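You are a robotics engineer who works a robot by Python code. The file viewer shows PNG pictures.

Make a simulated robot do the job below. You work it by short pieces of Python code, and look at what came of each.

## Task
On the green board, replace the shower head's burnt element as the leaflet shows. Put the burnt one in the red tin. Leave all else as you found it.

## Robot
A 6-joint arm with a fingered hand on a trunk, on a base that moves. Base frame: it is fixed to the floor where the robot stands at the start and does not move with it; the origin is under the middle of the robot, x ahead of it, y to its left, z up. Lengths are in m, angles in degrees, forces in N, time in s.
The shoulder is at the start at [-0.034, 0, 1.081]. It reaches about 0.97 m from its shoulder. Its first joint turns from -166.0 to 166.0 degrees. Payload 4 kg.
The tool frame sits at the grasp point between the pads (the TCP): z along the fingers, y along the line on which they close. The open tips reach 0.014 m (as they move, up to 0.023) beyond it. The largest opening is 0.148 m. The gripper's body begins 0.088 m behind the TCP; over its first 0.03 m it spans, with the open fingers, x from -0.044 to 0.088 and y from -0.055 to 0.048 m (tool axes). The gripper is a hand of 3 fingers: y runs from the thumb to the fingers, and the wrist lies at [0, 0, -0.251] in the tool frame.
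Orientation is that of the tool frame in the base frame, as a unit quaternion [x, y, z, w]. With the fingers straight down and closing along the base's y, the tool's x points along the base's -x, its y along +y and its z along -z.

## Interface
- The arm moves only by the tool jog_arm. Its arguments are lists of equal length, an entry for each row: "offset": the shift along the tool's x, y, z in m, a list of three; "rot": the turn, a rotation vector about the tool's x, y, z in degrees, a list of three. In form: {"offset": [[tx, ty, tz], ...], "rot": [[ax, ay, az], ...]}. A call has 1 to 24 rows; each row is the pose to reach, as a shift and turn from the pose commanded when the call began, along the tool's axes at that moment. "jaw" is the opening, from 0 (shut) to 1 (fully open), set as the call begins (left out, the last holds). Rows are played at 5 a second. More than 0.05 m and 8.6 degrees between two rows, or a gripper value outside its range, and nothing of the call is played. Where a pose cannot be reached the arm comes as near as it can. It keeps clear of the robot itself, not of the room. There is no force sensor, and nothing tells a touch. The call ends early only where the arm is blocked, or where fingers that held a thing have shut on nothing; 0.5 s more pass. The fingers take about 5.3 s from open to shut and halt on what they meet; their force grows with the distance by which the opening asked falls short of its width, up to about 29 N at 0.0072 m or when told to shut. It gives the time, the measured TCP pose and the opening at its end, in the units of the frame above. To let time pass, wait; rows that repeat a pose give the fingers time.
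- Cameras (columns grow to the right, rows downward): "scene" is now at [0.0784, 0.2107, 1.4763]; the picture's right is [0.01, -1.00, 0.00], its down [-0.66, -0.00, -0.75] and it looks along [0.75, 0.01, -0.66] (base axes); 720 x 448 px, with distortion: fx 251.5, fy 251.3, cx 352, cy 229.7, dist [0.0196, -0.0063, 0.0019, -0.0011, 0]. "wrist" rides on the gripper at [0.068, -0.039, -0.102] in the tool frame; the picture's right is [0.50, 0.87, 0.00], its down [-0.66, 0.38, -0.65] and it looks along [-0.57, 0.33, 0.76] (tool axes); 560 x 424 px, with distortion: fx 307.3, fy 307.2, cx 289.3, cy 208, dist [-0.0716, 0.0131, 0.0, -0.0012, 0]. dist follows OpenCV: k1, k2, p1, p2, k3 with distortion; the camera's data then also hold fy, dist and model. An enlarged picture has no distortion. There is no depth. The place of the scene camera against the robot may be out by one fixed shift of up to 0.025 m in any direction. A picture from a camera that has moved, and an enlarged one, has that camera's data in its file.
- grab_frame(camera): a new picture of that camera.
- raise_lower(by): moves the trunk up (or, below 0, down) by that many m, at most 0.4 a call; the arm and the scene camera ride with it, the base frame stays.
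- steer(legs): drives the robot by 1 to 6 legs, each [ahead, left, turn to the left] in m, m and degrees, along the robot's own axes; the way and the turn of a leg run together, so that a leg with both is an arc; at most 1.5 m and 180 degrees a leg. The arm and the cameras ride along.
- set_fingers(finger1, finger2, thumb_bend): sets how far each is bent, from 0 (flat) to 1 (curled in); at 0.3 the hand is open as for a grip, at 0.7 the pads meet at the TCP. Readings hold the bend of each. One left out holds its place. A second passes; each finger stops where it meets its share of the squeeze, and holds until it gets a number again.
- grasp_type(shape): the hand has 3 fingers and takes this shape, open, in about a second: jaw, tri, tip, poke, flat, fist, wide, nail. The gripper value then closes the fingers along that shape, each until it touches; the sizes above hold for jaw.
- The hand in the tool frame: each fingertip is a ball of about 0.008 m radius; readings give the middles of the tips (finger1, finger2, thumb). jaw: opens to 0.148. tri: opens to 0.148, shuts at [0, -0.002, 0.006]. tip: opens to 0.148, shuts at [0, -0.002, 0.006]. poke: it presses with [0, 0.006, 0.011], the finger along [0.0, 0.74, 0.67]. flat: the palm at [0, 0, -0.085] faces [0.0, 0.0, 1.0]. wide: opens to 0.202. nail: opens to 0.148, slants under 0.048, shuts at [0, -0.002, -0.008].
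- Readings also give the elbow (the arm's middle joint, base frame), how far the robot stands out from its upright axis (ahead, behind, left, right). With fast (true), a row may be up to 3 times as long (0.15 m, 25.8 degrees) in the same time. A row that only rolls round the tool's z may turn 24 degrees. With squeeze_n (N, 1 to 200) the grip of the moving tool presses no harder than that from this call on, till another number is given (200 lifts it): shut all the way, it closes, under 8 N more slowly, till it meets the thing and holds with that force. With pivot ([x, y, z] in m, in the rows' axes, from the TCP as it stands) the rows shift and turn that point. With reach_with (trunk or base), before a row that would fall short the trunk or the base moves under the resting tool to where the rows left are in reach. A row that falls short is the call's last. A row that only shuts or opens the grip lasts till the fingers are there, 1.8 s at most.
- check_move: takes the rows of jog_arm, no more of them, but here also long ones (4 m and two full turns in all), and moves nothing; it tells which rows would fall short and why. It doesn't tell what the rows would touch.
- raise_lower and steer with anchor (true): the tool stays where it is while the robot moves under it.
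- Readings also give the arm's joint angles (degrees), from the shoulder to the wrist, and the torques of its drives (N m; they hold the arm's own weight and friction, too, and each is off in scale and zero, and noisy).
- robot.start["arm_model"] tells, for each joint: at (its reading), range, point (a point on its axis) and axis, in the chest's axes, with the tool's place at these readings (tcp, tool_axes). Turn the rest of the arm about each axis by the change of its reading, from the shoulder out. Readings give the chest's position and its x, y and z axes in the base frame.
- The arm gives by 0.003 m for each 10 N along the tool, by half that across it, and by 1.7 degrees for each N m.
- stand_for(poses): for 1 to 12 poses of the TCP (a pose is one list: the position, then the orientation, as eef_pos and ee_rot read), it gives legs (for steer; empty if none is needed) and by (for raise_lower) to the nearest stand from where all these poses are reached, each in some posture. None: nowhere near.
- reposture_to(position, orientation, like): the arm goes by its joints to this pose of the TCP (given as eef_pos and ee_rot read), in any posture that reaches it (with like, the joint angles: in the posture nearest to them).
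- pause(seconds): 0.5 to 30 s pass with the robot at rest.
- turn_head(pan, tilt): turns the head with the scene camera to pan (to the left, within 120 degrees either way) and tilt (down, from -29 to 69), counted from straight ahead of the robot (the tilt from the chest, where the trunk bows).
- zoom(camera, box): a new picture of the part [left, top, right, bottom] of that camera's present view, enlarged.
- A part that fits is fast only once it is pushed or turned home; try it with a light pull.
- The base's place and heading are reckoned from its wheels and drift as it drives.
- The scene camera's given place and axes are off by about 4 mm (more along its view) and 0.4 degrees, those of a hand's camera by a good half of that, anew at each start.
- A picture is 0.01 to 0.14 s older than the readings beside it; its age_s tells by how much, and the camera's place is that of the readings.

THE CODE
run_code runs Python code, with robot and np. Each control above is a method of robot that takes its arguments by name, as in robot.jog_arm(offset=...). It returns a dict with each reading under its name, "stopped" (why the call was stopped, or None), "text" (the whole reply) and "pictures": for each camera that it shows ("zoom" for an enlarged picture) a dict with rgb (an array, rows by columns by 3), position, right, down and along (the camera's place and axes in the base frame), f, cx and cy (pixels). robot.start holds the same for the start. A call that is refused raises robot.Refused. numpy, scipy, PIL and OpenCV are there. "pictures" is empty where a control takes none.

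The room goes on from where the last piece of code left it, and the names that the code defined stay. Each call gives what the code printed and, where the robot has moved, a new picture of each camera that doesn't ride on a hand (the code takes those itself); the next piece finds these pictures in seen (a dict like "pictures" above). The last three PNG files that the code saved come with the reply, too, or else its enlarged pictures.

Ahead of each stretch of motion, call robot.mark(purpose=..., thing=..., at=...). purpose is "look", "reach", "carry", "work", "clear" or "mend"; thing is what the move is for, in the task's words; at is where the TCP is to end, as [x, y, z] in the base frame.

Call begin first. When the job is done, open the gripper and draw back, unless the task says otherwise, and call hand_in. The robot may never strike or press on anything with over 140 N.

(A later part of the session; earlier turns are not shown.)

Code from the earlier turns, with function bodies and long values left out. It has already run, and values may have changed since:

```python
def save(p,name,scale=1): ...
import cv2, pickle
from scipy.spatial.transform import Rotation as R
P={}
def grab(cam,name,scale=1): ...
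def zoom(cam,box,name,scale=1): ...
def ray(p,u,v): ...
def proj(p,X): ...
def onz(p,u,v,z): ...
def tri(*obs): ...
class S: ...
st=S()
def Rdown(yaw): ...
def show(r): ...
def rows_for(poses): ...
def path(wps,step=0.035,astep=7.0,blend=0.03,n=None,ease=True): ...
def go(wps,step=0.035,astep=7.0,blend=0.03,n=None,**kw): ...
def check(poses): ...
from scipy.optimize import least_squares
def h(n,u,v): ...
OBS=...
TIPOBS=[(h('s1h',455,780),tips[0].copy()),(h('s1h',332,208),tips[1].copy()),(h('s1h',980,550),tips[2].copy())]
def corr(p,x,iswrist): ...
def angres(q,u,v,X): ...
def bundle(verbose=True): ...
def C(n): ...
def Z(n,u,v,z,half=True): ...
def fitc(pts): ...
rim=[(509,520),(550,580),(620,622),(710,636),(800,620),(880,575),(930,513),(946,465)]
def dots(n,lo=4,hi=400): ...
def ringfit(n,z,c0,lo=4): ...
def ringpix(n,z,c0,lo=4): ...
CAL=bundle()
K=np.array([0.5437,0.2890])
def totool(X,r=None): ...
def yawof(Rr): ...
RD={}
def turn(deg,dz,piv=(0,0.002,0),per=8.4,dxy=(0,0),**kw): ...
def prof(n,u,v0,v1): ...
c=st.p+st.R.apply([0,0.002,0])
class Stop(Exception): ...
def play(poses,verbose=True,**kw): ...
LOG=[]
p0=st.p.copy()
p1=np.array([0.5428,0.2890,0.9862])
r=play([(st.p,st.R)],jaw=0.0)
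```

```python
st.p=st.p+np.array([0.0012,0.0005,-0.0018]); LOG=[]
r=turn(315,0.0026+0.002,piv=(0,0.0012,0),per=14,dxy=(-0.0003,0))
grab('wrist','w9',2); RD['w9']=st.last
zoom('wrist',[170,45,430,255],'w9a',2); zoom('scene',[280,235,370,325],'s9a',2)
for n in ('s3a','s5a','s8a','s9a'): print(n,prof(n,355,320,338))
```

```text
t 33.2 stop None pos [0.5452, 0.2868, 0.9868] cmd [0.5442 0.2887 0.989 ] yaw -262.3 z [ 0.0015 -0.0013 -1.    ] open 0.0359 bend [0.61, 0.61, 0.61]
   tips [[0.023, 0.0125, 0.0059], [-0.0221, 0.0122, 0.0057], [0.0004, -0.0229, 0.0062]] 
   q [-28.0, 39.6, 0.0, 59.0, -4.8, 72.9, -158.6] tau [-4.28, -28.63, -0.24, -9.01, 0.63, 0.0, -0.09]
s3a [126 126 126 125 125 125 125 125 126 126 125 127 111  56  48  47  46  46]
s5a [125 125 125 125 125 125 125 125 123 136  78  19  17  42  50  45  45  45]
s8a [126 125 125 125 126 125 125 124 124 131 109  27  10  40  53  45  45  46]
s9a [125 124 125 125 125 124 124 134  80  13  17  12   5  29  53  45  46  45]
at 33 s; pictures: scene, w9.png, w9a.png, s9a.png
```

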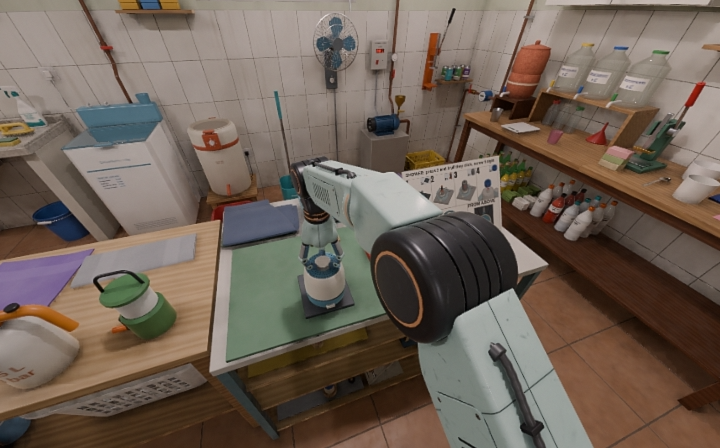

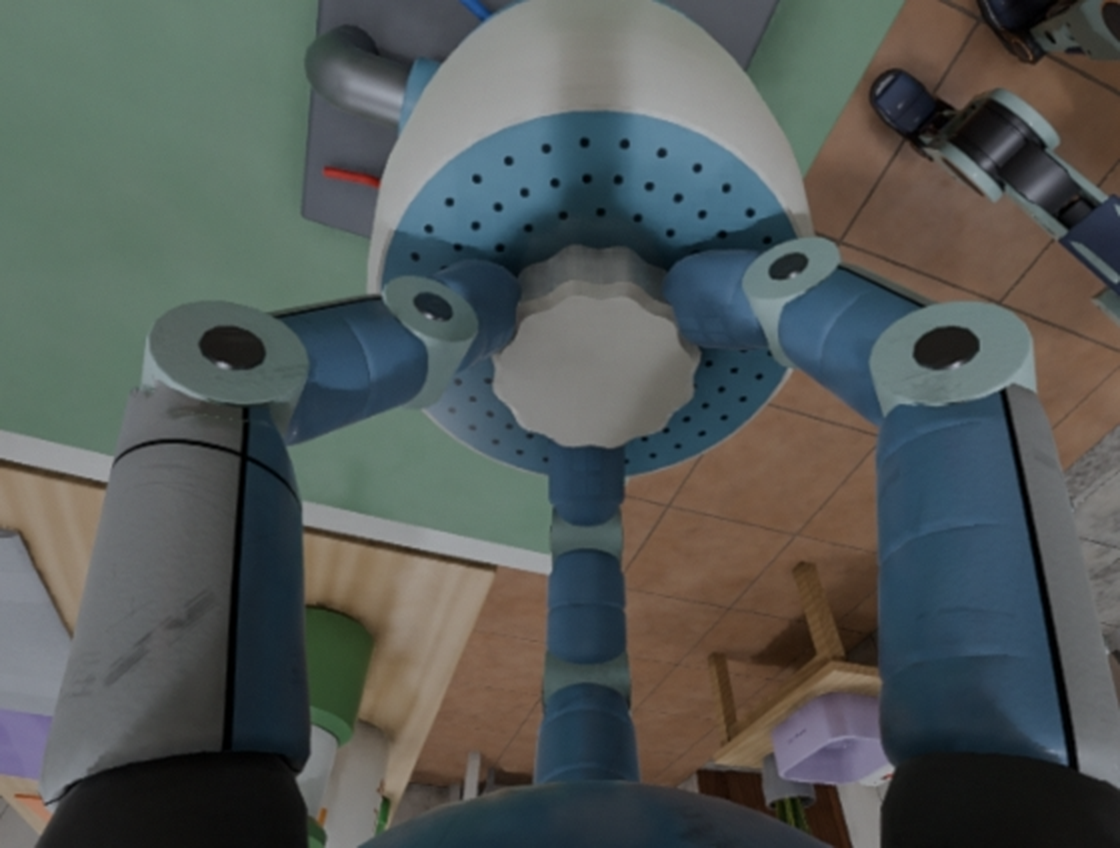

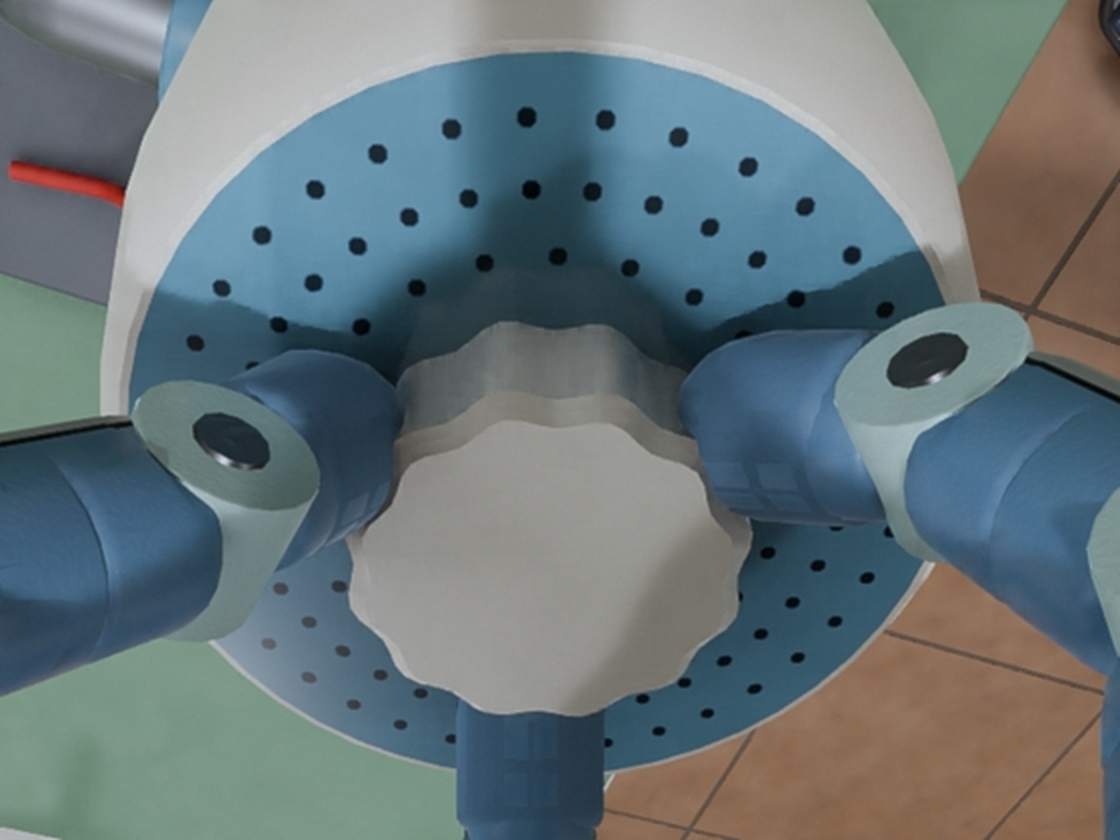

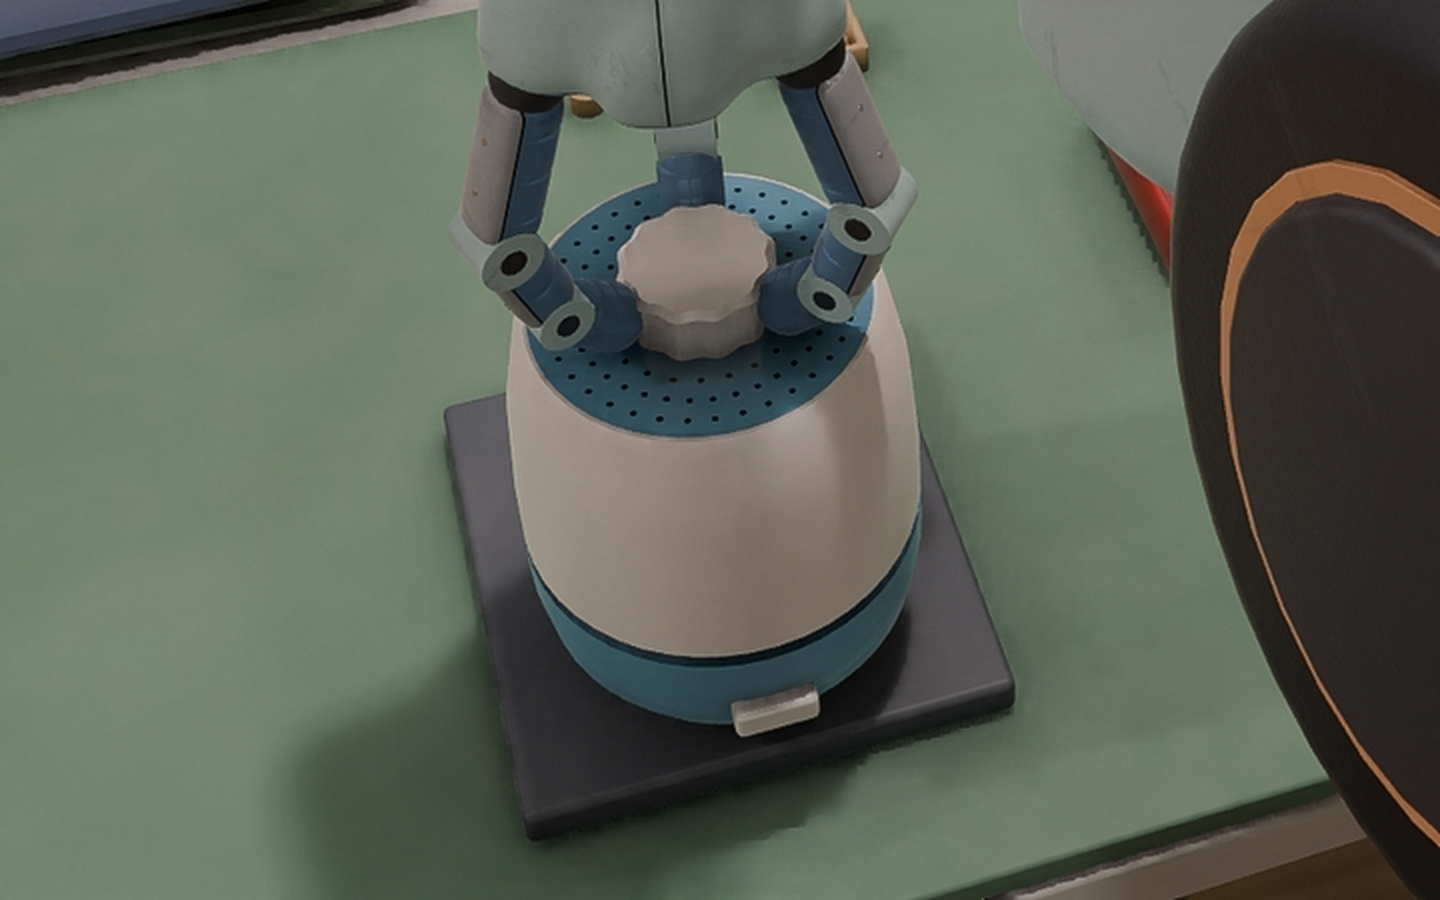

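```python
def regrip(y0,y1,p1,per=20):
    r=play([(st.p,st.R)],jaw=0.39)
    assert r['opening']>0.052
    n=int(np.ceil(abs(y1-y0)/per)); p0=st.p.copy(); p1=np.array(p1)
    r=play([(p0+(p1-p0)*(i/n),Rdown(y0+(y1-y0)*i/n)) for i in range(1,n+1)],fast=True,jaw=0.39)
    return play([(st.p,st.R)],jaw=0.0)
print(yawof(st.R)+360)
r=regrip(97.2,-202.8,[0.5436,0.2888,0.9878])
grab('wrist','w10'); RD['w10']=st.last;zoom('wrist',[170,45,430,255],'w10a',2)
r=turn(180,0.0015+0.002,piv=(0,0.0012,0),per=14)
grab('wrist','w11',2); RD['w11']=st.last
zoom('wrist',[170,45,430,255],'w11a',2); zoom('scene',[280,235,370,325],'s11a',2)
for n in ('s3a','s5a','s9a','s11a'): print(n,prof(n,355,318,338))
```

```text
97.19999999999993
t 34.3 stop None pos [0.5449, 0.2871, 0.9896] cmd [0.5442 0.2887 0.989 ] yaw -262.6 z [ 0.007   0.0019 -1.    ] open 0.0587 bend [0.54, 0.55, 0.54]
   tips [[0.0326, 0.0192, 0.0057], [-0.0316, 0.017, 0.0059], [0.0002, -0.0371, 0.0064]] 
   q [-28.0, 39.5, 0.0, 58.8, -4.8, 73.1, -158.3] tau [-1.69, -23.36, -0.21, -6.57, -0.06, -0.02, 0.02]
t 37.8 stop None pos [0.5445, 0.2883, 0.9871] cmd [0.5436 0.2888 0.9878] yaw -202.8 z [ 0.0012  0.0059 -1.    ] open 0.0587 bend [0.54, 0.55, 0.54]
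   tips [[0.0322, 0.0196, 0.0054], [-0.0316, 0.017, 0.0059], [0.0002, -0.0371, 0.0064]] 
   q [-27.9, 39.6, 0.0, 59.1, -4.4, 72.9, 141.7] tau [-1.95, -23.96, -0.13, -6.84, -0.03, -0.01, -0.06]
t 39.7 stop None pos [0.5437, 0.2886, 0.987] cmd [0.5436 0.2888 0.9878] yaw -202.7 z [-0.0012  0.0043 -1.    ] open 0.0365 bend [0.61, 0.61, 0.61]
   tips [[0.0216, 0.0125, 0.0046], [-0.0225, 0.0131, 0.0052], [-0.0002, -0.0239, 0.0053]] 
   q [-27.9, 39.6, 0.0, 59.1, -4.4, 72.9, 141.5] tau [-1.9, -24.73, -0.12, -8.03, -0.08, -0.18, 0.0]
t 42.8 stop None pos [0.5424, 0.2868, 0.9913] cmd [0.5427 0.2866 0.9913] yaw -22.6 z [ 0.0031  0.0055 -1.    ] open 0.0361 bend [0.61, 0.61, 0.61]
   tips [[0.0216, 0.0125, 0.0046], [-0.0225, 0.0131, 0.0052], [-0.0001, -0.0226, 0.0051]] 
   q [-27.8, 38.8, 0.0, 59.9, -4.5, 72.7, -38.6] tau [-2.09, -23.98, -0.1, -7.35, -0.06, 0.09, 0.01]
s3a [126 125 126 126 126 125 125 125 125 125 126 126 125 127 111  56  48  47
  46  46]
s5a [125 126 125 125 125 125 125 125 125 125 123 136  78  19  17  42  50  45
  45  45]
s9a [125 125 125 124 125 125 125 124 124 134  80  13  17  12   5  29  53  45
  46  45]
s11a [124 125 123 138  72  17  18  19  19  17  22  25  27  29  28  44  47  45
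  45  46]
at 43 s; pictures: scene, w11.png, w11a.png, s11a.png
```

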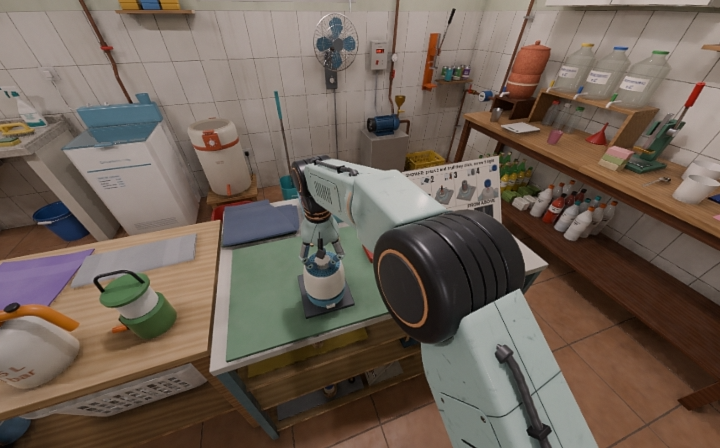

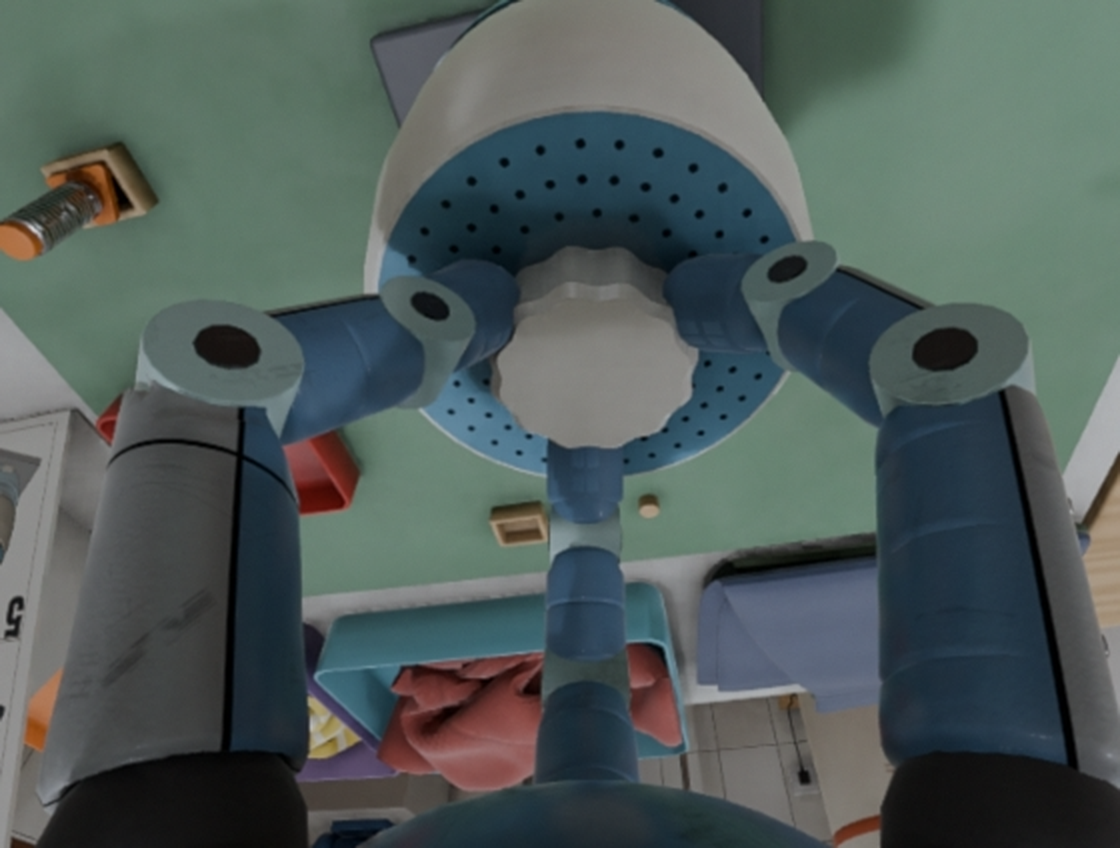

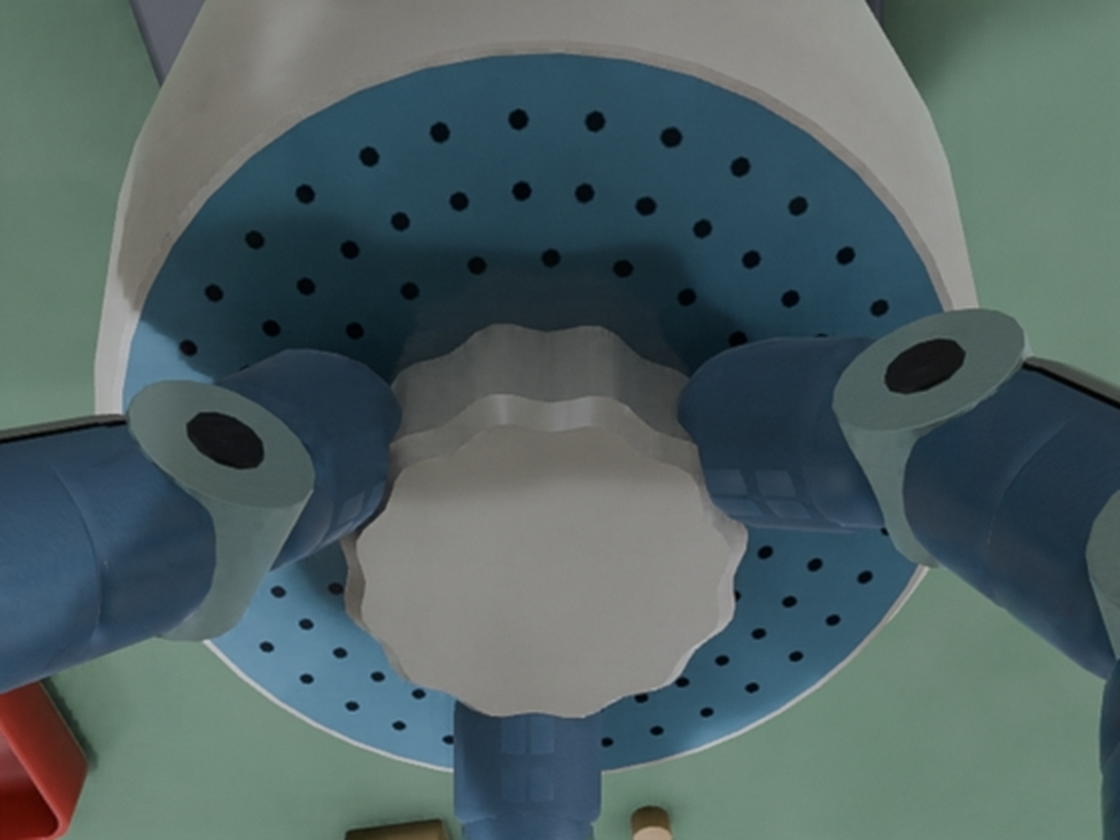

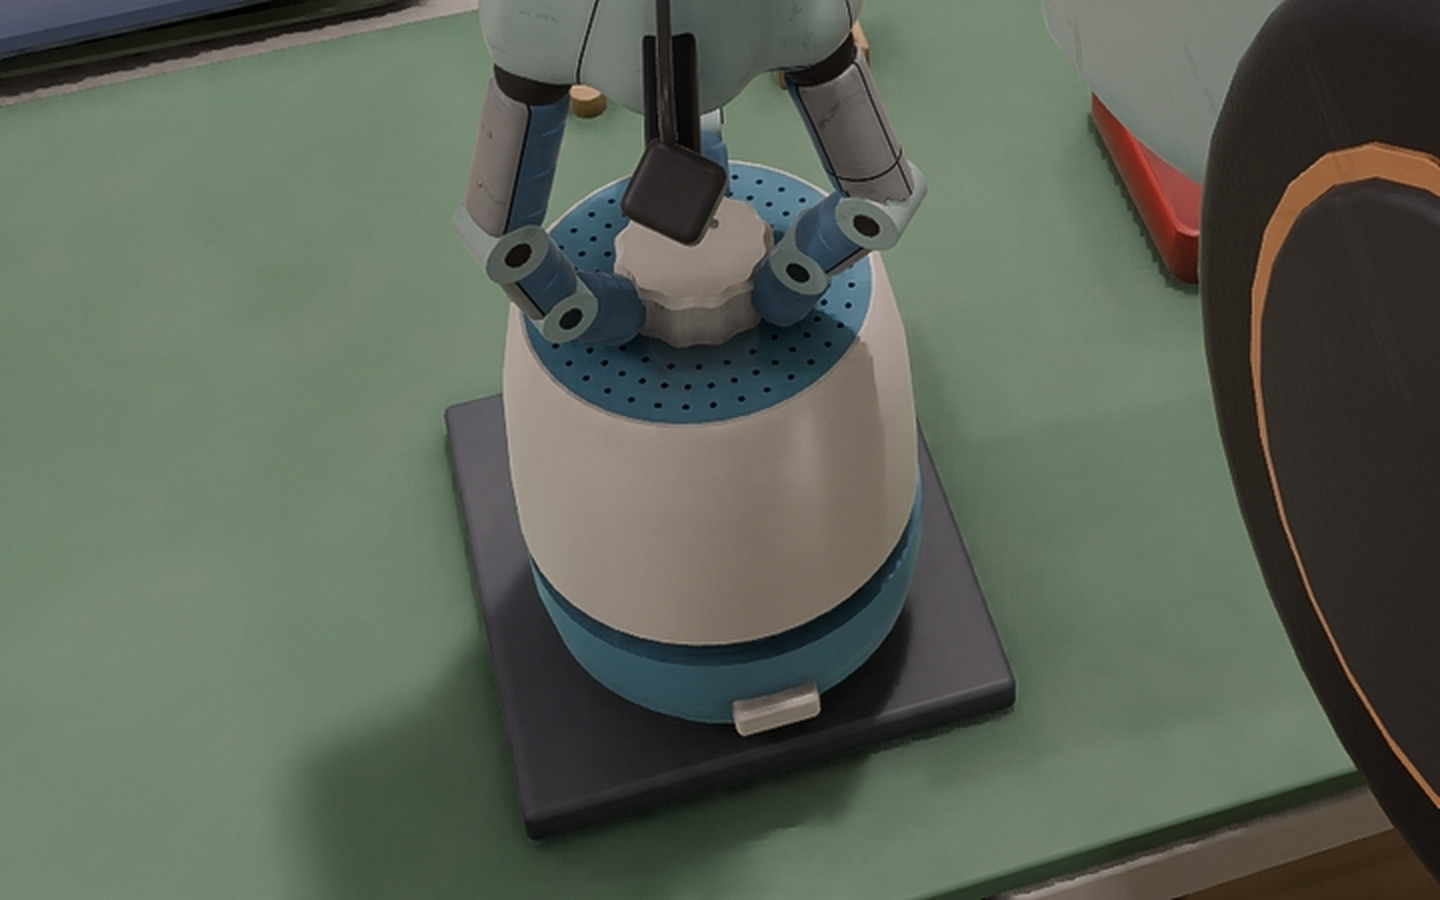

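```python
import re
for i in range(0,36,6): OBS.pop('d%d'%i,None)
OBS['peg']+= [h('w7',69,247),h('w11',649,509)]
OBS['bdNL']+=[h('w7',799,527)]
OBS['eltop']+=[h('w11',15,240)]
OBS['hFR']+=[h('w11',499,545)]
OBS['plNR']+=[h('w11',375,45)]
OBS['plFL']=[h('s1a',414,350),h('w5',298,212),h('w9',304,216)]
RINGS={}
for n,z in (('s1a',.9635),('w2a',.9635),('w3a',.9635),('w4a',.9642),('w5a',.966),('w7a',.966),('w8a',.966),('w9a',.9685),('w10a',.9685)):
    try:
        a,u=ringpix(n,z,[0.5437,0.2888],2 if n[0]=='s' else 4); c,rad,e,k,_=ringfit(n,z,[0.5437,0.2888],2 if n[0]=='s' else 4)
        print(n,c,round(rad,5),round(e,5),k); RINGS[n]=u
    except Exception as ex: print(n,ex)
TURN={'s1a':0,'w2a':0,'w3a':0,'w4a':90,'w5a':306,'w7a':289,'w8a':289,'w9a':604,'w10a':604}
def pid(n): return re.match(r'[ws]\d+',n).group(0)
def nudge(q,e):
    q=dict(q); q['position']=q['position']+e[:3]; Rr=R.from_rotvec(e[3:])
    for k in('right','down','along'): q[k]=Rr.apply(q[k])
    return q
def rays(p,uv):
    uv=np.array(uv,float); fx=p['f']; fy=p.get('fy',fx)
    if 'dist' in p:
        Km=np.array([[fx,0,p['cx']],[0,fy,p['cy']],[0,0,1.]]); xy=cv2.undistortPoints(uv.reshape(-1,1,2),Km,np.array(p['dist'],float)).reshape(-1,2)
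    else: xy=(uv-[p['cx'],p['cy']])/[fx,fy]
    d=np.array(p['along'])+xy[:,:1]*np.array(p['right'])+xy[:,1:]*np.array(p['down'])
    return d/np.linalg.norm(d,axis=1,keepdims=True)
def bundle2():
    names=list(OBS); ids=sorted({pid(o[0]) for n in names for o in OBS[n] if o[0][0]=='w'}|{pid(n) for n in RINGS if n[0]=='w'})
    x0=np.r_[CAL,[0.5437,0.2888,0.9635,0.042,0.003],np.zeros(6*len(ids)),np.concatenate([tri(*[(C(a),u,v) for a,u,v in OBS[n]])[0] for n in names])]
    b=17+6*len(ids)
    def f(x):
        res=[x[0:3]/0.015,x[3:6]/np.radians(.4),x[6:9]/0.0025,x[9:12]/np.radians(.25),[(x[16]-0.0028)/0.0003]]
        E={k:x[17+6*i:23+6*i] for i,k in enumerate(ids)}
        for e in E.values(): res+= [e[:3]/0.0008,e[3:]/0.0025]
        cache={}
        def cam(pn):
            if pn not in cache:
                q=corr(P[pn],x,pn[0]=='w'); cache[pn]=nudge(q,E[pid(pn)]) if pn[0]=='w' else q
            return cache[pn]
        Xs={n:x[b+3*i:b+3+3*i] for i,n in enumerate(names)}
        for n in names:
            for pn,u,v in OBS[n]: res.append(angres(cam(pn),u,v,Xs[n])/(0.001 if n in('peg','eltop') and 'dist' not in P[pn] else 0.0025))
        for (pn,u,v),X in TIPOBS: res.append(angres(cam(pn),u,v,X)/0.005)
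        for n,uv in RINGS.items():
            q=cam(n); d=rays(q,uv); z=x[14]+x[16]*TURN[n]/360; X=q['position']+d*((z-q['position'][2])/d[:,2:])
            res.append((np.linalg.norm(X[:,:2]-x[12:14],axis=1)-x[15])/0.00015)
        res.append(np.array([Xs['bdNR'][2]-Xs['bdNL'][2],Xs['bdNR'][2]-Xs['bdFR'][2],Xs['hFL'][2]-Xs['h2NL'][2],Xs['plNL'][2]-Xs['plNR'][2],Xs['plFL'][2]-Xs['plNR'][2]])/0.001)
        res.append((Xs['knob'][:2]-x[12:14])/0.0005)
        return np.concatenate(res)
    o=least_squares(f,x0,loss='soft_l1',x_scale=0.001,max_nfev=40)
    sd=np.sqrt(np.diag(np.linalg.inv(o.jac.T@o.jac)))
    print('scene',o.x[:3],np.degrees(o.x[3:6]),'wrist',o.x[6:9],np.degrees(o.x[9:12]),'cost',o.cost); print(sd[:12]); print('ring',o.x[12:17],sd[12:17])
    for i,k in enumerate(ids): print(k,o.x[17+6*i:23+6*i])
    for i,n in enumerate(names): print(n,o.x[b+3*i:b+3+3*i],sd[b+3*i:b+3+3*i])
    return o.x[:12]
CAL=bundle2()
U=np.array([np.cos(np.radians(18.5)),np.sin(np.radians(18.5))]); V=np.array([-U[1],U[0]]); O=np.array([0.5523,-0.0587])
def B(u,v,z): return np.r_[O+U*u+V*v,z]
for nm,p in (('lift',[0.543,0.287,1.085]),('cover hi',B(.085,.525,1.07)),('cover',B(.085,.525,.905)),('tube',B(.05,.19,.86)),('cap',B(.16,.2,.82)),('peg',[0.7836,0.367,0.83]),('tin',[0.755,0.10,0.87])):
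    print(nm,p); check([(p,st.R)])
print(robot.stand_for(poses=[[0.755,0.10,0.87,0,1,0,0],[0.755,0.10,0.95,0,1,0,0]])['text'])
```

```text
s1a [0.5432 0.2889] 0.04156 0.0003 36
w2a [0.5437 0.289 ] 0.04208 0.00012 36
w3a [0.5438 0.289 ] 0.04216 0.00035 23
w4a [0.5422 0.2878] 0.04225 0.0003 25
w5a [0.5447 0.2893] 0.04224 0.00016 23
w7a [0.5446 0.2884] 0.04239 0.00012 22
w8a [0.5434 0.2899] 0.04213 0.0001 26
w9a [0.5441 0.29  ] 0.04252 0.00016 24
w10a [0.5417 0.2893] 0.04248 0.00024 24
scene [ 0.0046 -0.0168 -0.0045] [ 0.5277 -0.0177  0.0291] wrist [-0.0019  0.0016  0.0029] [-0.079   0.0121 -0.018 ] cost 32.3027427483114
[0.002  0.0021 0.0024 0.0019 0.0029 0.0024 0.0005 0.0017 0.0019 0.0015
 0.002  0.0023]
ring [0.5435 0.2881 0.9666 0.0415 0.0031] [0.0004 0.0004 0.0026 0.0002 0.0004]
w0 [ 0.0001 -0.0006  0.0006 -0.0006 -0.0004 -0.0015]
w1 [-0.0002  0.0005 -0.      0.0023  0.0006  0.0004]
w10 [ 0.0006  0.0001 -0.0004 -0.0004 -0.0012 -0.    ]
w11 [ 0.     -0.0002  0.0005 -0.0007 -0.0012  0.0007]
w2 [ 0.0002  0.0004 -0.0002  0.0003 -0.0002  0.0007]
w3 [-0.0007  0.0004  0.0002  0.0003  0.     -0.0003]
w4 [ 0.0001 -0.0002 -0.     -0.0003  0.001   0.0001]
w5 [-0.0004  0.      0.0001 -0.0003  0.0003 -0.0001]
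w7 [ 0.0001  0.0004 -0.0005  0.0003  0.0001 -0.0008]
w8 [ 0.0001 -0.0004  0.0002 -0.0001 -0.0001  0.0003]
w9 [-0.0001 -0.0004 -0.0007 -0.      0.0003  0.0005]
eltop [0.5926 0.0722 0.8773] [0.0011 0.0008 0.0029]
peg [0.7811 0.3651 0.821 ] [0.0028 0.0016 0.004 ]
hFL [0.8203 0.3017 0.8231] [0.0047 0.0023 0.0042]
hFR [0.8247 0.266  0.8276] [0.0041 0.0014 0.0042]
plNL [0.4739 0.3413 0.8241] [0.002  0.0017 0.0032]
plNR [0.5211 0.2037 0.8242] [0.0008 0.0008 0.0031]
sel [0.485  0.2682 0.8619] [0.002  0.0016 0.0039]
knob [0.5435 0.2881 0.9827] [0.0005 0.0005 0.0027]
bdNR [ 0.5499 -0.0565  0.8118] [0.0021 0.0015 0.0034]
h2NL [0.5746 0.0853 0.8228] [0.0028 0.0015 0.0042]
h2NR [0.5845 0.0514 0.8243] [0.0026 0.0012 0.0039]
bdNL [0.3602 0.5304 0.8119] [0.0014 0.0019 0.0033]
bdFR [0.9476 0.0735 0.8118] [0.0046 0.0022 0.0035]
plFL [0.6238 0.3916 0.8241] [0.0009 0.0013 0.0032]
lift [0.543, 0.287, 1.085]
every row is in reach
fingertips at the last pose, as now bent (base frame): [[0.528, 0.307, 1.08], [0.568, 0.29, 1.08], [0.534, 0.266, 1.08]]
cover hi [0.4663 0.4661 1.07  ]
every row is in reach
fingertips at the last pose, as now bent (base frame): [[0.451, 0.486, 1.065], [0.491, 0.469, 1.065], [0.457, 0.445, 1.065]]
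cover [0.4663 0.4661 0.905 ]
every row is in reach
fingertips at the last pose, as now bent (base frame): [[0.451, 0.486, 0.9], [0.491, 0.469, 0.9], [0.457, 0.445, 0.9]]
tube [0.5394 0.1373 0.86  ]
every row is in reach
fingertips at the last pose, as now bent (base frame): [[0.525, 0.158, 0.855], [0.565, 0.141, 0.855], [0.531, 0.116, 0.855]]
cap [0.6406 0.1817 0.82  ]
every row is in reach
fingertips at the last pose, as now bent (base frame): [[0.626, 0.202, 0.815], [0.666, 0.185, 0.815], [0.632, 0.161, 0.815]]
peg [0.7836, 0.367, 0.83]
would fall short: row 1 (row 1: the arm is stretched; short by 0.215 m and 0.0 degrees; no clear posture reaches the last pose from here; it does with the base 0.3 m ahead and 0.0 to the left; with reach_with the robot looks for a place from which the rows are in reach)
fingertips at the last pose, as now bent (base frame): [[0.768, 0.388, 0.825], [0.809, 0.371, 0.825], [0.775, 0.346, 0.825]]
tin [0.755, 0.1, 0.87]
would fall short: row 1 (row 1: the arm is stretched; short by 0.135 m and 0.0 degrees; no clear posture reaches the last pose from here; it does with the base 0.2 m ahead and 0.0 to the left; with reach_with the robot looks for a place from which the rows are in reach)
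fingertips at the last pose, as now bent (base frame): [[0.74, 0.121, 0.865], [0.781, 0.104, 0.865], [0.747, 0.079, 0.865]]
legs: [[0.225, 0.075, 0.0]]
by: 0.0
at 43 s; pictures: scene
```

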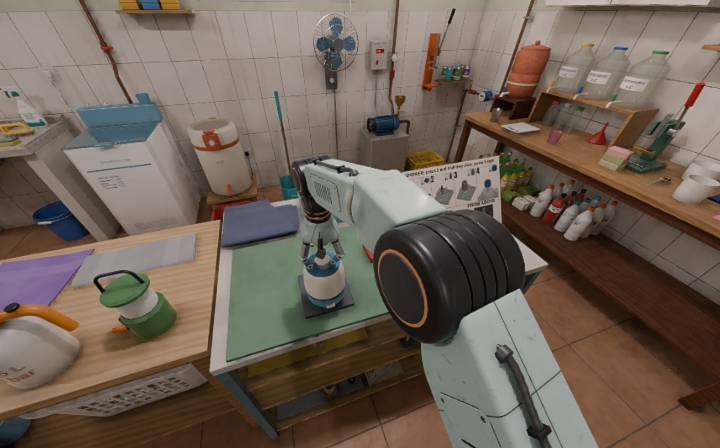

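```python
K=np.array([0.5435,0.2882]); ZB=0.812
for z in (0.882,0.884,0.886,0.888): print('rim',z,fitc([Z('s1a',u,v,z) for u,v in rim])[:2], fitc([Z('w1d',u,v,z) for u,v in [(422,450),(440,390),(500,335),(600,286),(700,264),(810,268)]])[:2])
for z in (0.974,0.975,0.976): 
    c,rad,e,k,_=ringfit('w11a',z,K); print(z,c,rad,e,k)
COV=B(.085,.525,0.0)
robot.mark(purpose='carry',thing="shower head's cover",at=[COV[0],COV[1],0.91])
p0=st.p.copy()
r=play([(p0+[0,0,d],st.R) for d in (0.003,0.008,0.016,0.028,0.044,0.062,0.080,0.092,0.098)])
grab('wrist','w12',2); zoom('scene',[270,215,380,325],'s12a',2)
```

```text
rim 0.882 (array([0.5461, 0.2883]), np.float64(0.05875070480965098)) (array([0.5461, 0.2891]), np.float64(0.05850408973480257))
rim 0.884 (array([0.5446, 0.288 ]), np.float64(0.05855805360367413)) (array([0.5442, 0.2864]), np.float64(0.05810366873350048))
rim 0.886 (array([0.5431, 0.2878]), np.float64(0.058365402397694416)) (array([0.5423, 0.2838]), np.float64(0.05770324773219167))
rim 0.888 (array([0.5416, 0.2875]), np.float64(0.058172751191707055)) (array([0.5405, 0.2811]), np.float64(0.05730282673088313))
0.974 [0.545 0.289] 0.042162422743912444 0.00043158771057467266 27
0.975 [0.5444 0.2889] 0.041802742696399095 0.00042790591341773654 27
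0.976 [0.5437 0.2888] 0.04144306264889087 0.0004242241162556032 27
t 45.1 stop None pos [0.5435, 0.2858, 1.0894] cmd [0.5427 0.2866 1.0893] yaw -22.8 z [ 0.0028  0.0035 -1.    ] open 0.0361 bend [0.61, 0.61, 0.61]
   tips [[0.0216, 0.0125, 0.0046], [-0.0225, 0.0131, 0.0052], [-0.0001, -0.0226, 0.0051]] 
   q [-28.5, 37.6, 0.0, 45.9, -4.4, 87.8, -38.9] tau [-2.16, -23.68, -0.15, -7.24, -0.03, 0.04, 0.0]
at 45 s; pictures: scene, w12.png, s12a.png
```

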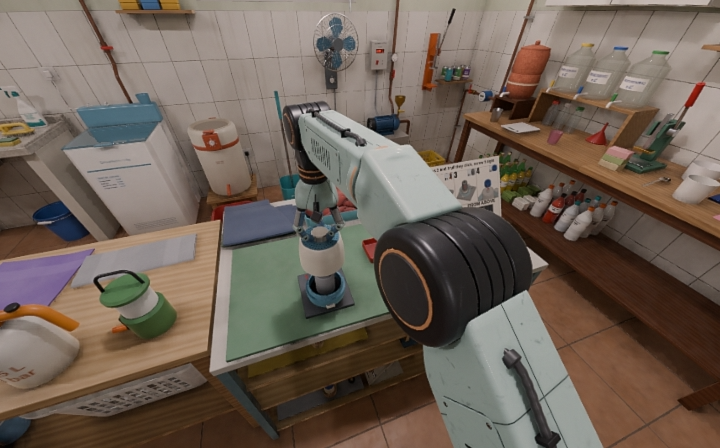

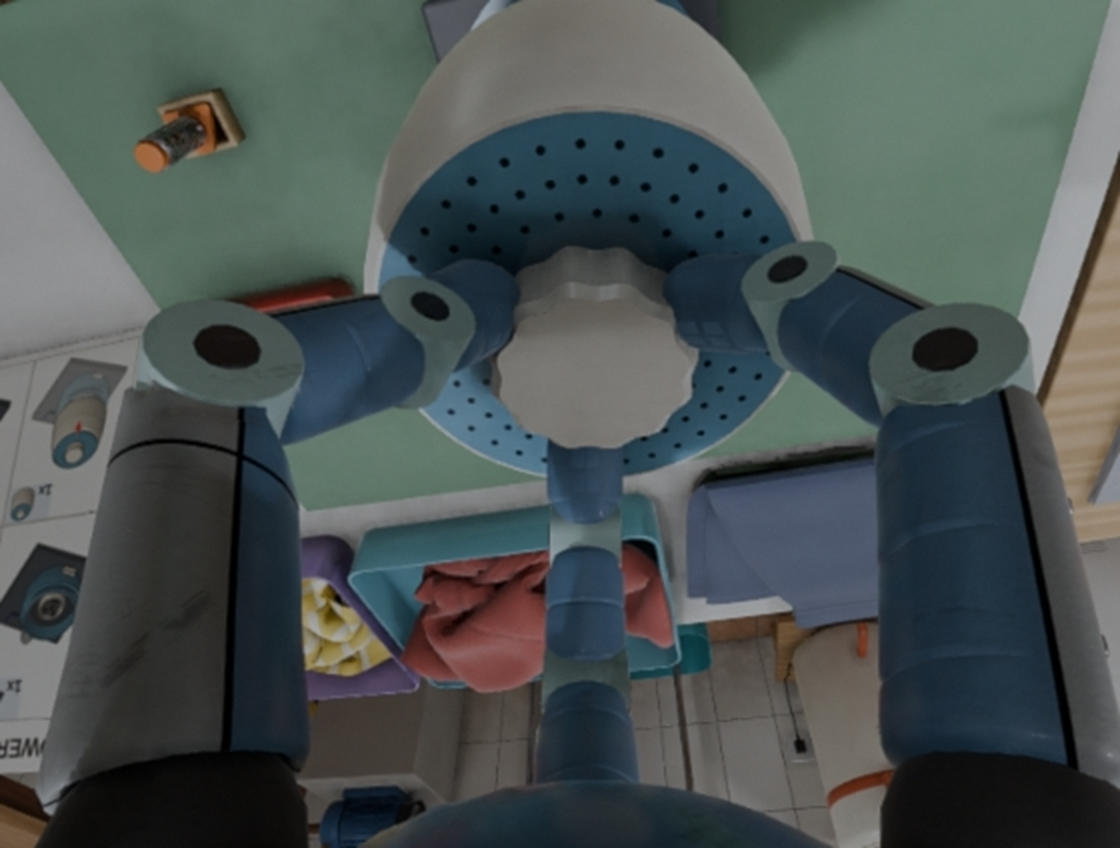

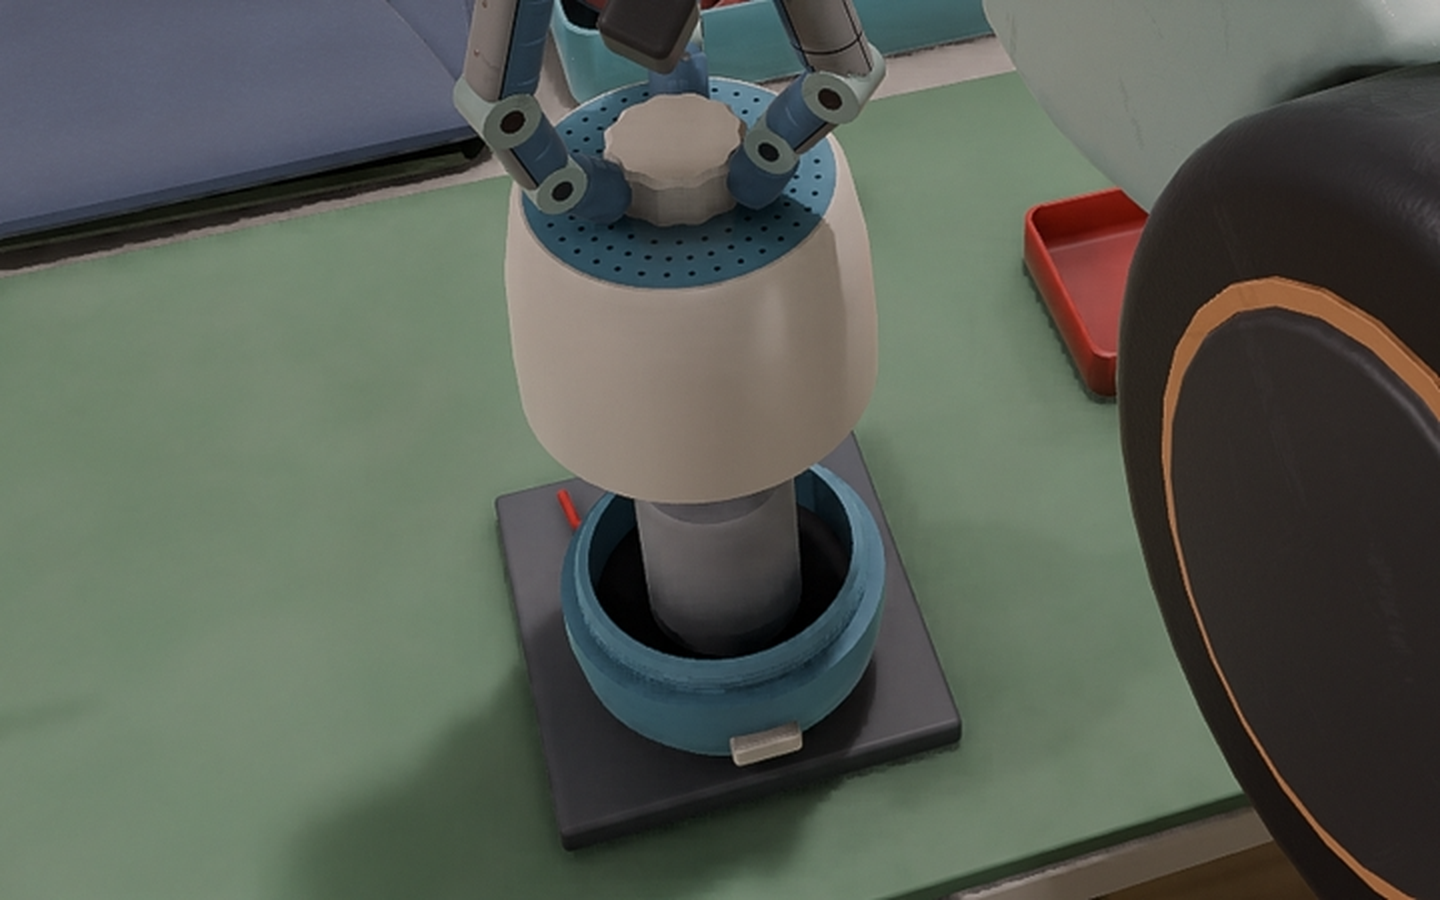

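```python
def camA(p):
    A=np.stack([p['right'],p['down'],p['along']],1); U_,_,Vt=np.linalg.svd(A); return U_@Vt
# nominal mount: camera opposite finger2, tilted
_c=np.array([np.cos(np.radians(-30)),np.sin(np.radians(-30)),0.]); _t=np.arccos(0.7557)
_al=-_c*np.sin(_t)+np.array([0,0,np.cos(_t)]); _ri=np.array([0.5,np.sqrt(3)/2,0]); _dn=np.cross(_al,_ri)
MA=np.stack([_ri,_dn,_al],1); MP=np.array([0.068,-0.0392,-0.102])
def toolpose(n):
    p=P[n]; M=camA(p)@MA.T; return np.array(p['position'])-M@MP,R.from_matrix(M)
for n in ['w0','w1','w2','w3','w4','w5','w7','w8','w9','w10','w11','w12']:
    p,Rr=toolpose(n); print(n,p,Rr.as_matrix()[:,2],round(yawof(Rr),2),RD[n]['eef_pos'] if n in RD else '')
r=go([([0.49,0.41,1.085],Rdown(-15)),([COV[0],COV[1],1.0],Rdown(-8)),([COV[0],COV[1],0.93],Rdown(-8))],step=0.03,verbose=False) if False else None
ps=path([([0.492,0.405,1.085],Rdown(-15)),([COV[0],COV[1],1.01],Rdown(-8)),([COV[0],COV[1],0.925],Rdown(-8))],step=0.03)
ps+=[(np.array([COV[0],COV[1],z]),Rdown(-8)) for z in (0.917,0.912,0.909)]
r=play(ps)
grab('wrist','w13',2); zoom('scene',[215,235,365,355],'s13a',2); print(toolpose('w13')[0],toolpose('w13')[1].as_matrix()[:,2])
```

```text
w0 [0.2939 0.1831 1.0718] [-0.0003  0.0005 -1.    ] -0.11 
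w1 [ 0.3404 -0.0704  1.0735] [-0.0008  0.0054 -1.    ] -9.98 
w2 [0.5422 0.2898 1.0257] [ 0.0041  0.0005 -1.    ] -220.22 
w3 [0.5453 0.29   0.9793] [ 0.0021 -0.0013 -1.    ] -206.92 
w4 [0.5416 0.2891 0.9803] [ 0.      0.0077 -1.    ] -117.19 [0.5404, 0.2891, 0.9802]
w5 [0.5453 0.2889 0.982 ] [ 0.0026  0.0012 -1.    ] -260.97 [0.5443, 0.2885, 0.9832]
w7 [0.5447 0.2882 0.9836] [ 0.0009 -0.0024 -1.    ] 67.34 [0.5448, 0.2882, 0.983]
w8 [0.5446 0.2897 0.9838] [-0.     -0.0038 -1.    ] -217.62 [0.5435, 0.2893, 0.9846]
w9 [0.5452 0.2888 0.9876] [ 0.0048 -0.0054 -1.    ] -262.23 [0.5452, 0.2868, 0.9868]
w10 [0.5434 0.2887 0.9872] [ 0.0012  0.0044 -1.    ] -202.64 [0.5437, 0.2886, 0.987]
w11 [0.5431 0.2877 0.9907] [ 0.0028  0.0047 -1.    ] -22.65 [0.5424, 0.2868, 0.9913]
w12 [0.5419 0.2864 1.0894] [ 0.0044  0.0039 -1.    ] -22.89 
t 48.5 stop None pos [0.4656, 0.4657, 0.9076] cmd [0.4663 0.4661 0.909 ] yaw -8.0 z [-0.0019  0.0021 -1.    ] open 0.036 bend [0.61, 0.61, 0.61]
   tips [[0.0215, 0.0131, 0.0049], [-0.0225, 0.0131, 0.0052], [-0.0001, -0.0226, 0.0051]] 
   q [-44.1, 53.3, 0.0, 48.5, -6.8, 71.4, -36.2] tau [-2.61, -25.54, -0.26, -7.14, -0.01, 0.07, -0.07]
[0.4664 0.4657 0.9077] [-0.0015  0.0012 -1.    ]
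at 49 s; pictures: scene, w13.png, s13a.png
```

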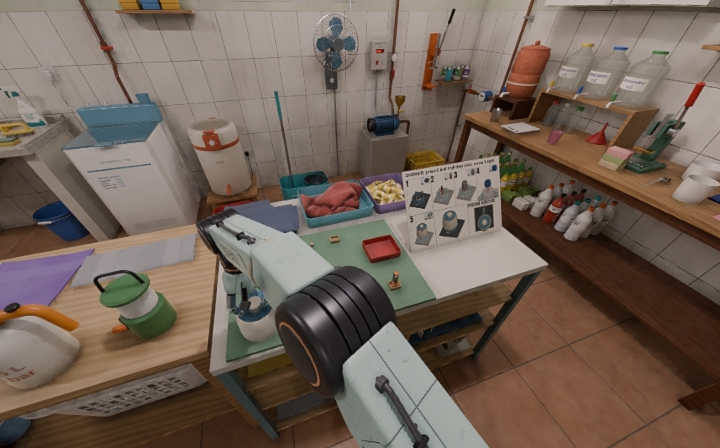

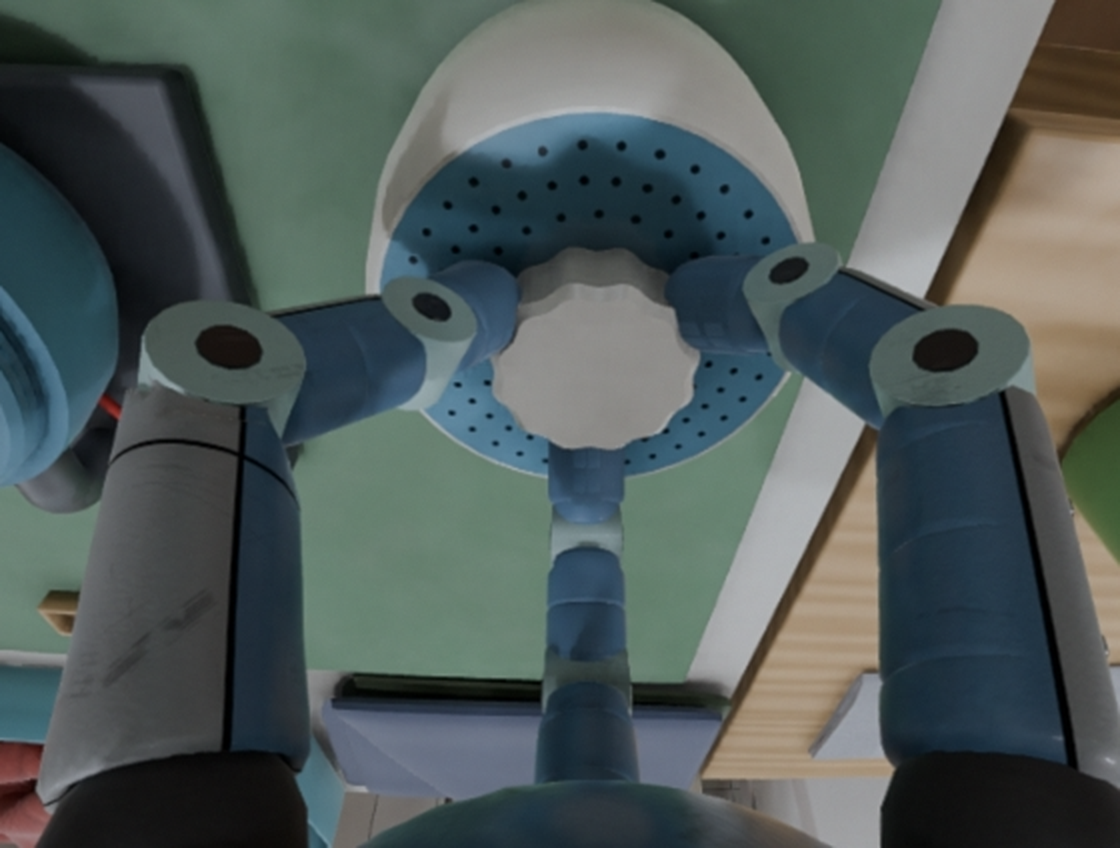

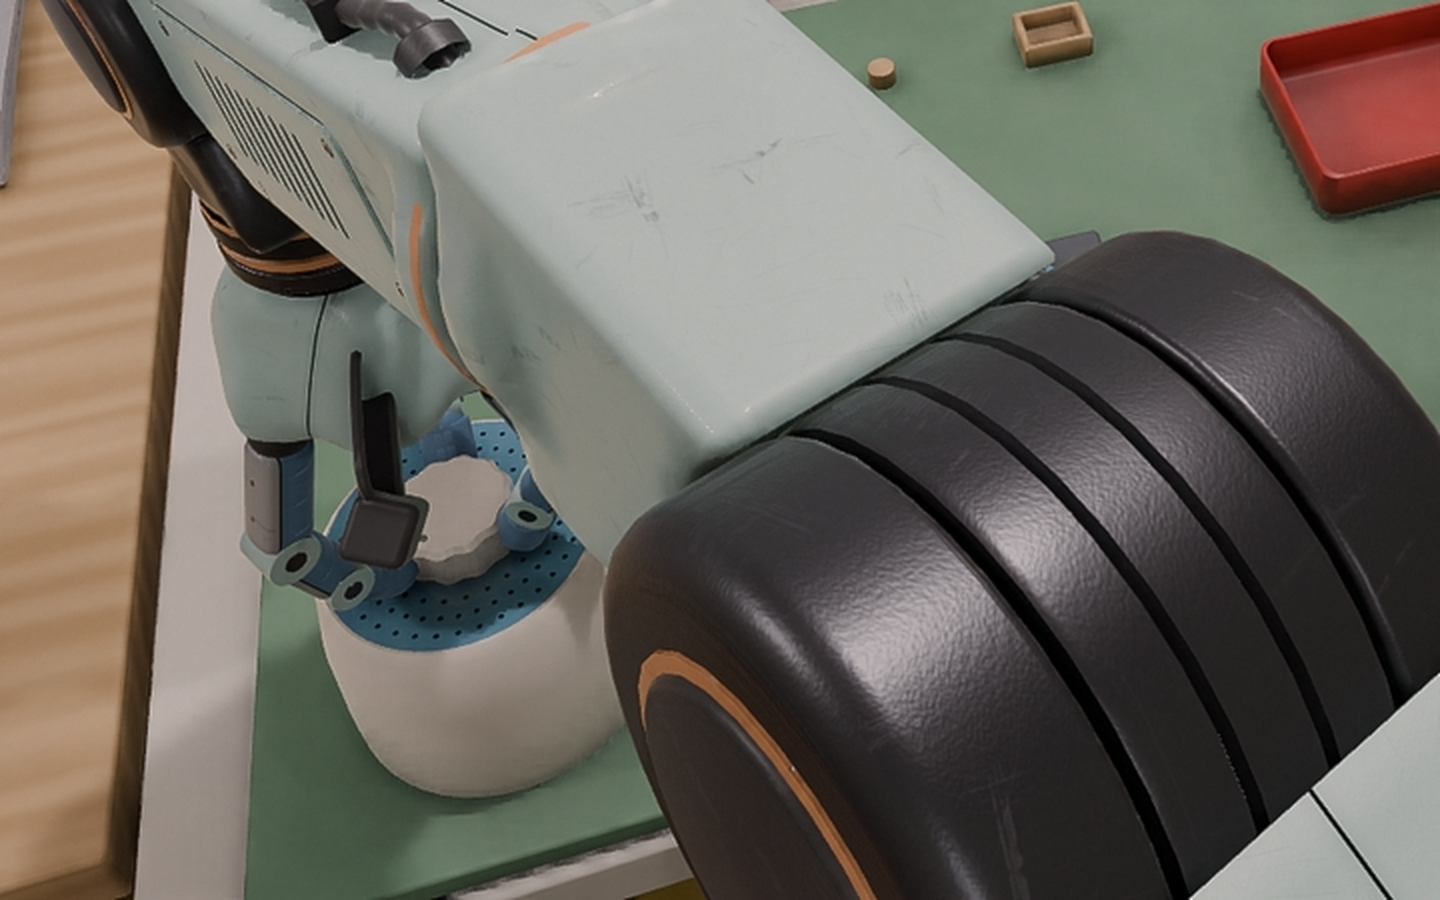

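```python
COVPOSE=(st.p.copy(),st.R); zoom('wrist',[170,45,430,255],'w13a')
robot.mark(purpose='clear',thing="shower head's cover",at=[COV[0],COV[1],1.0])
r=play([(st.p,st.R)],jaw=0.38)
assert r['opening']>0.05
robot.mark(purpose='reach',thing="blue cap (part 4)",at=[K[0],K[1],0.96])
r=go([([COV[0],COV[1],1.005],Rdown(-8)),([0.51,0.36,1.02],Rdown(-10)),([K[0],K[1],1.005],Rdown(-11.5))],step=0.035,blend=0.05,jaw=0.38)
grab('wrist','w14',2); zoom('wrist',[215,40,375,200],'w14a',2); zoom('scene',[285,245,365,325],'s14a',2); print(toolpose('w14')[0],toolpose('w14')[1].as_matrix()[:,2])
```

```text
t 49.5 stop None pos [0.4655, 0.4655, 0.9074] cmd [0.4663 0.4661 0.909 ] yaw -8.0 z [-0.0019  0.0021 -1.    ] open 0.0581 bend [0.55, 0.55, 0.54]
   tips [[0.0307, 0.0184, 0.0059], [-0.0308, 0.0177, 0.0061], [0.0001, -0.0362, 0.0055]] 
   q [-44.1, 53.3, 0.0, 48.6, -6.8, 71.4, -36.2] tau [-2.78, -25.66, -0.22, -6.65, -0.02, 0.01, -0.02]
t 51.8 stop None pos [0.5445, 0.2873, 1.0032] cmd [0.5435 0.2882 1.005 ] yaw -11.4 z [-0.0044 -0.0036 -1.    ] open 0.0561 bend [0.55, 0.55, 0.55]
   tips [[0.0307, 0.0184, 0.0059], [-0.0315, 0.0182, 0.0059], [0.001, -0.0359, 0.006]] 
   q [-27.9, 39.2, 0.0, 56.9, -4.6, 75.7, -49.8] tau [-1.88, -23.46, -0.23, -7.09, -0.06, 0.15, 0.02]
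[0.545  0.287  1.0033] [-0.0049 -0.0019 -1.    ]
at 52 s; pictures: scene, w14.png, w14a.png, s14a.png
```

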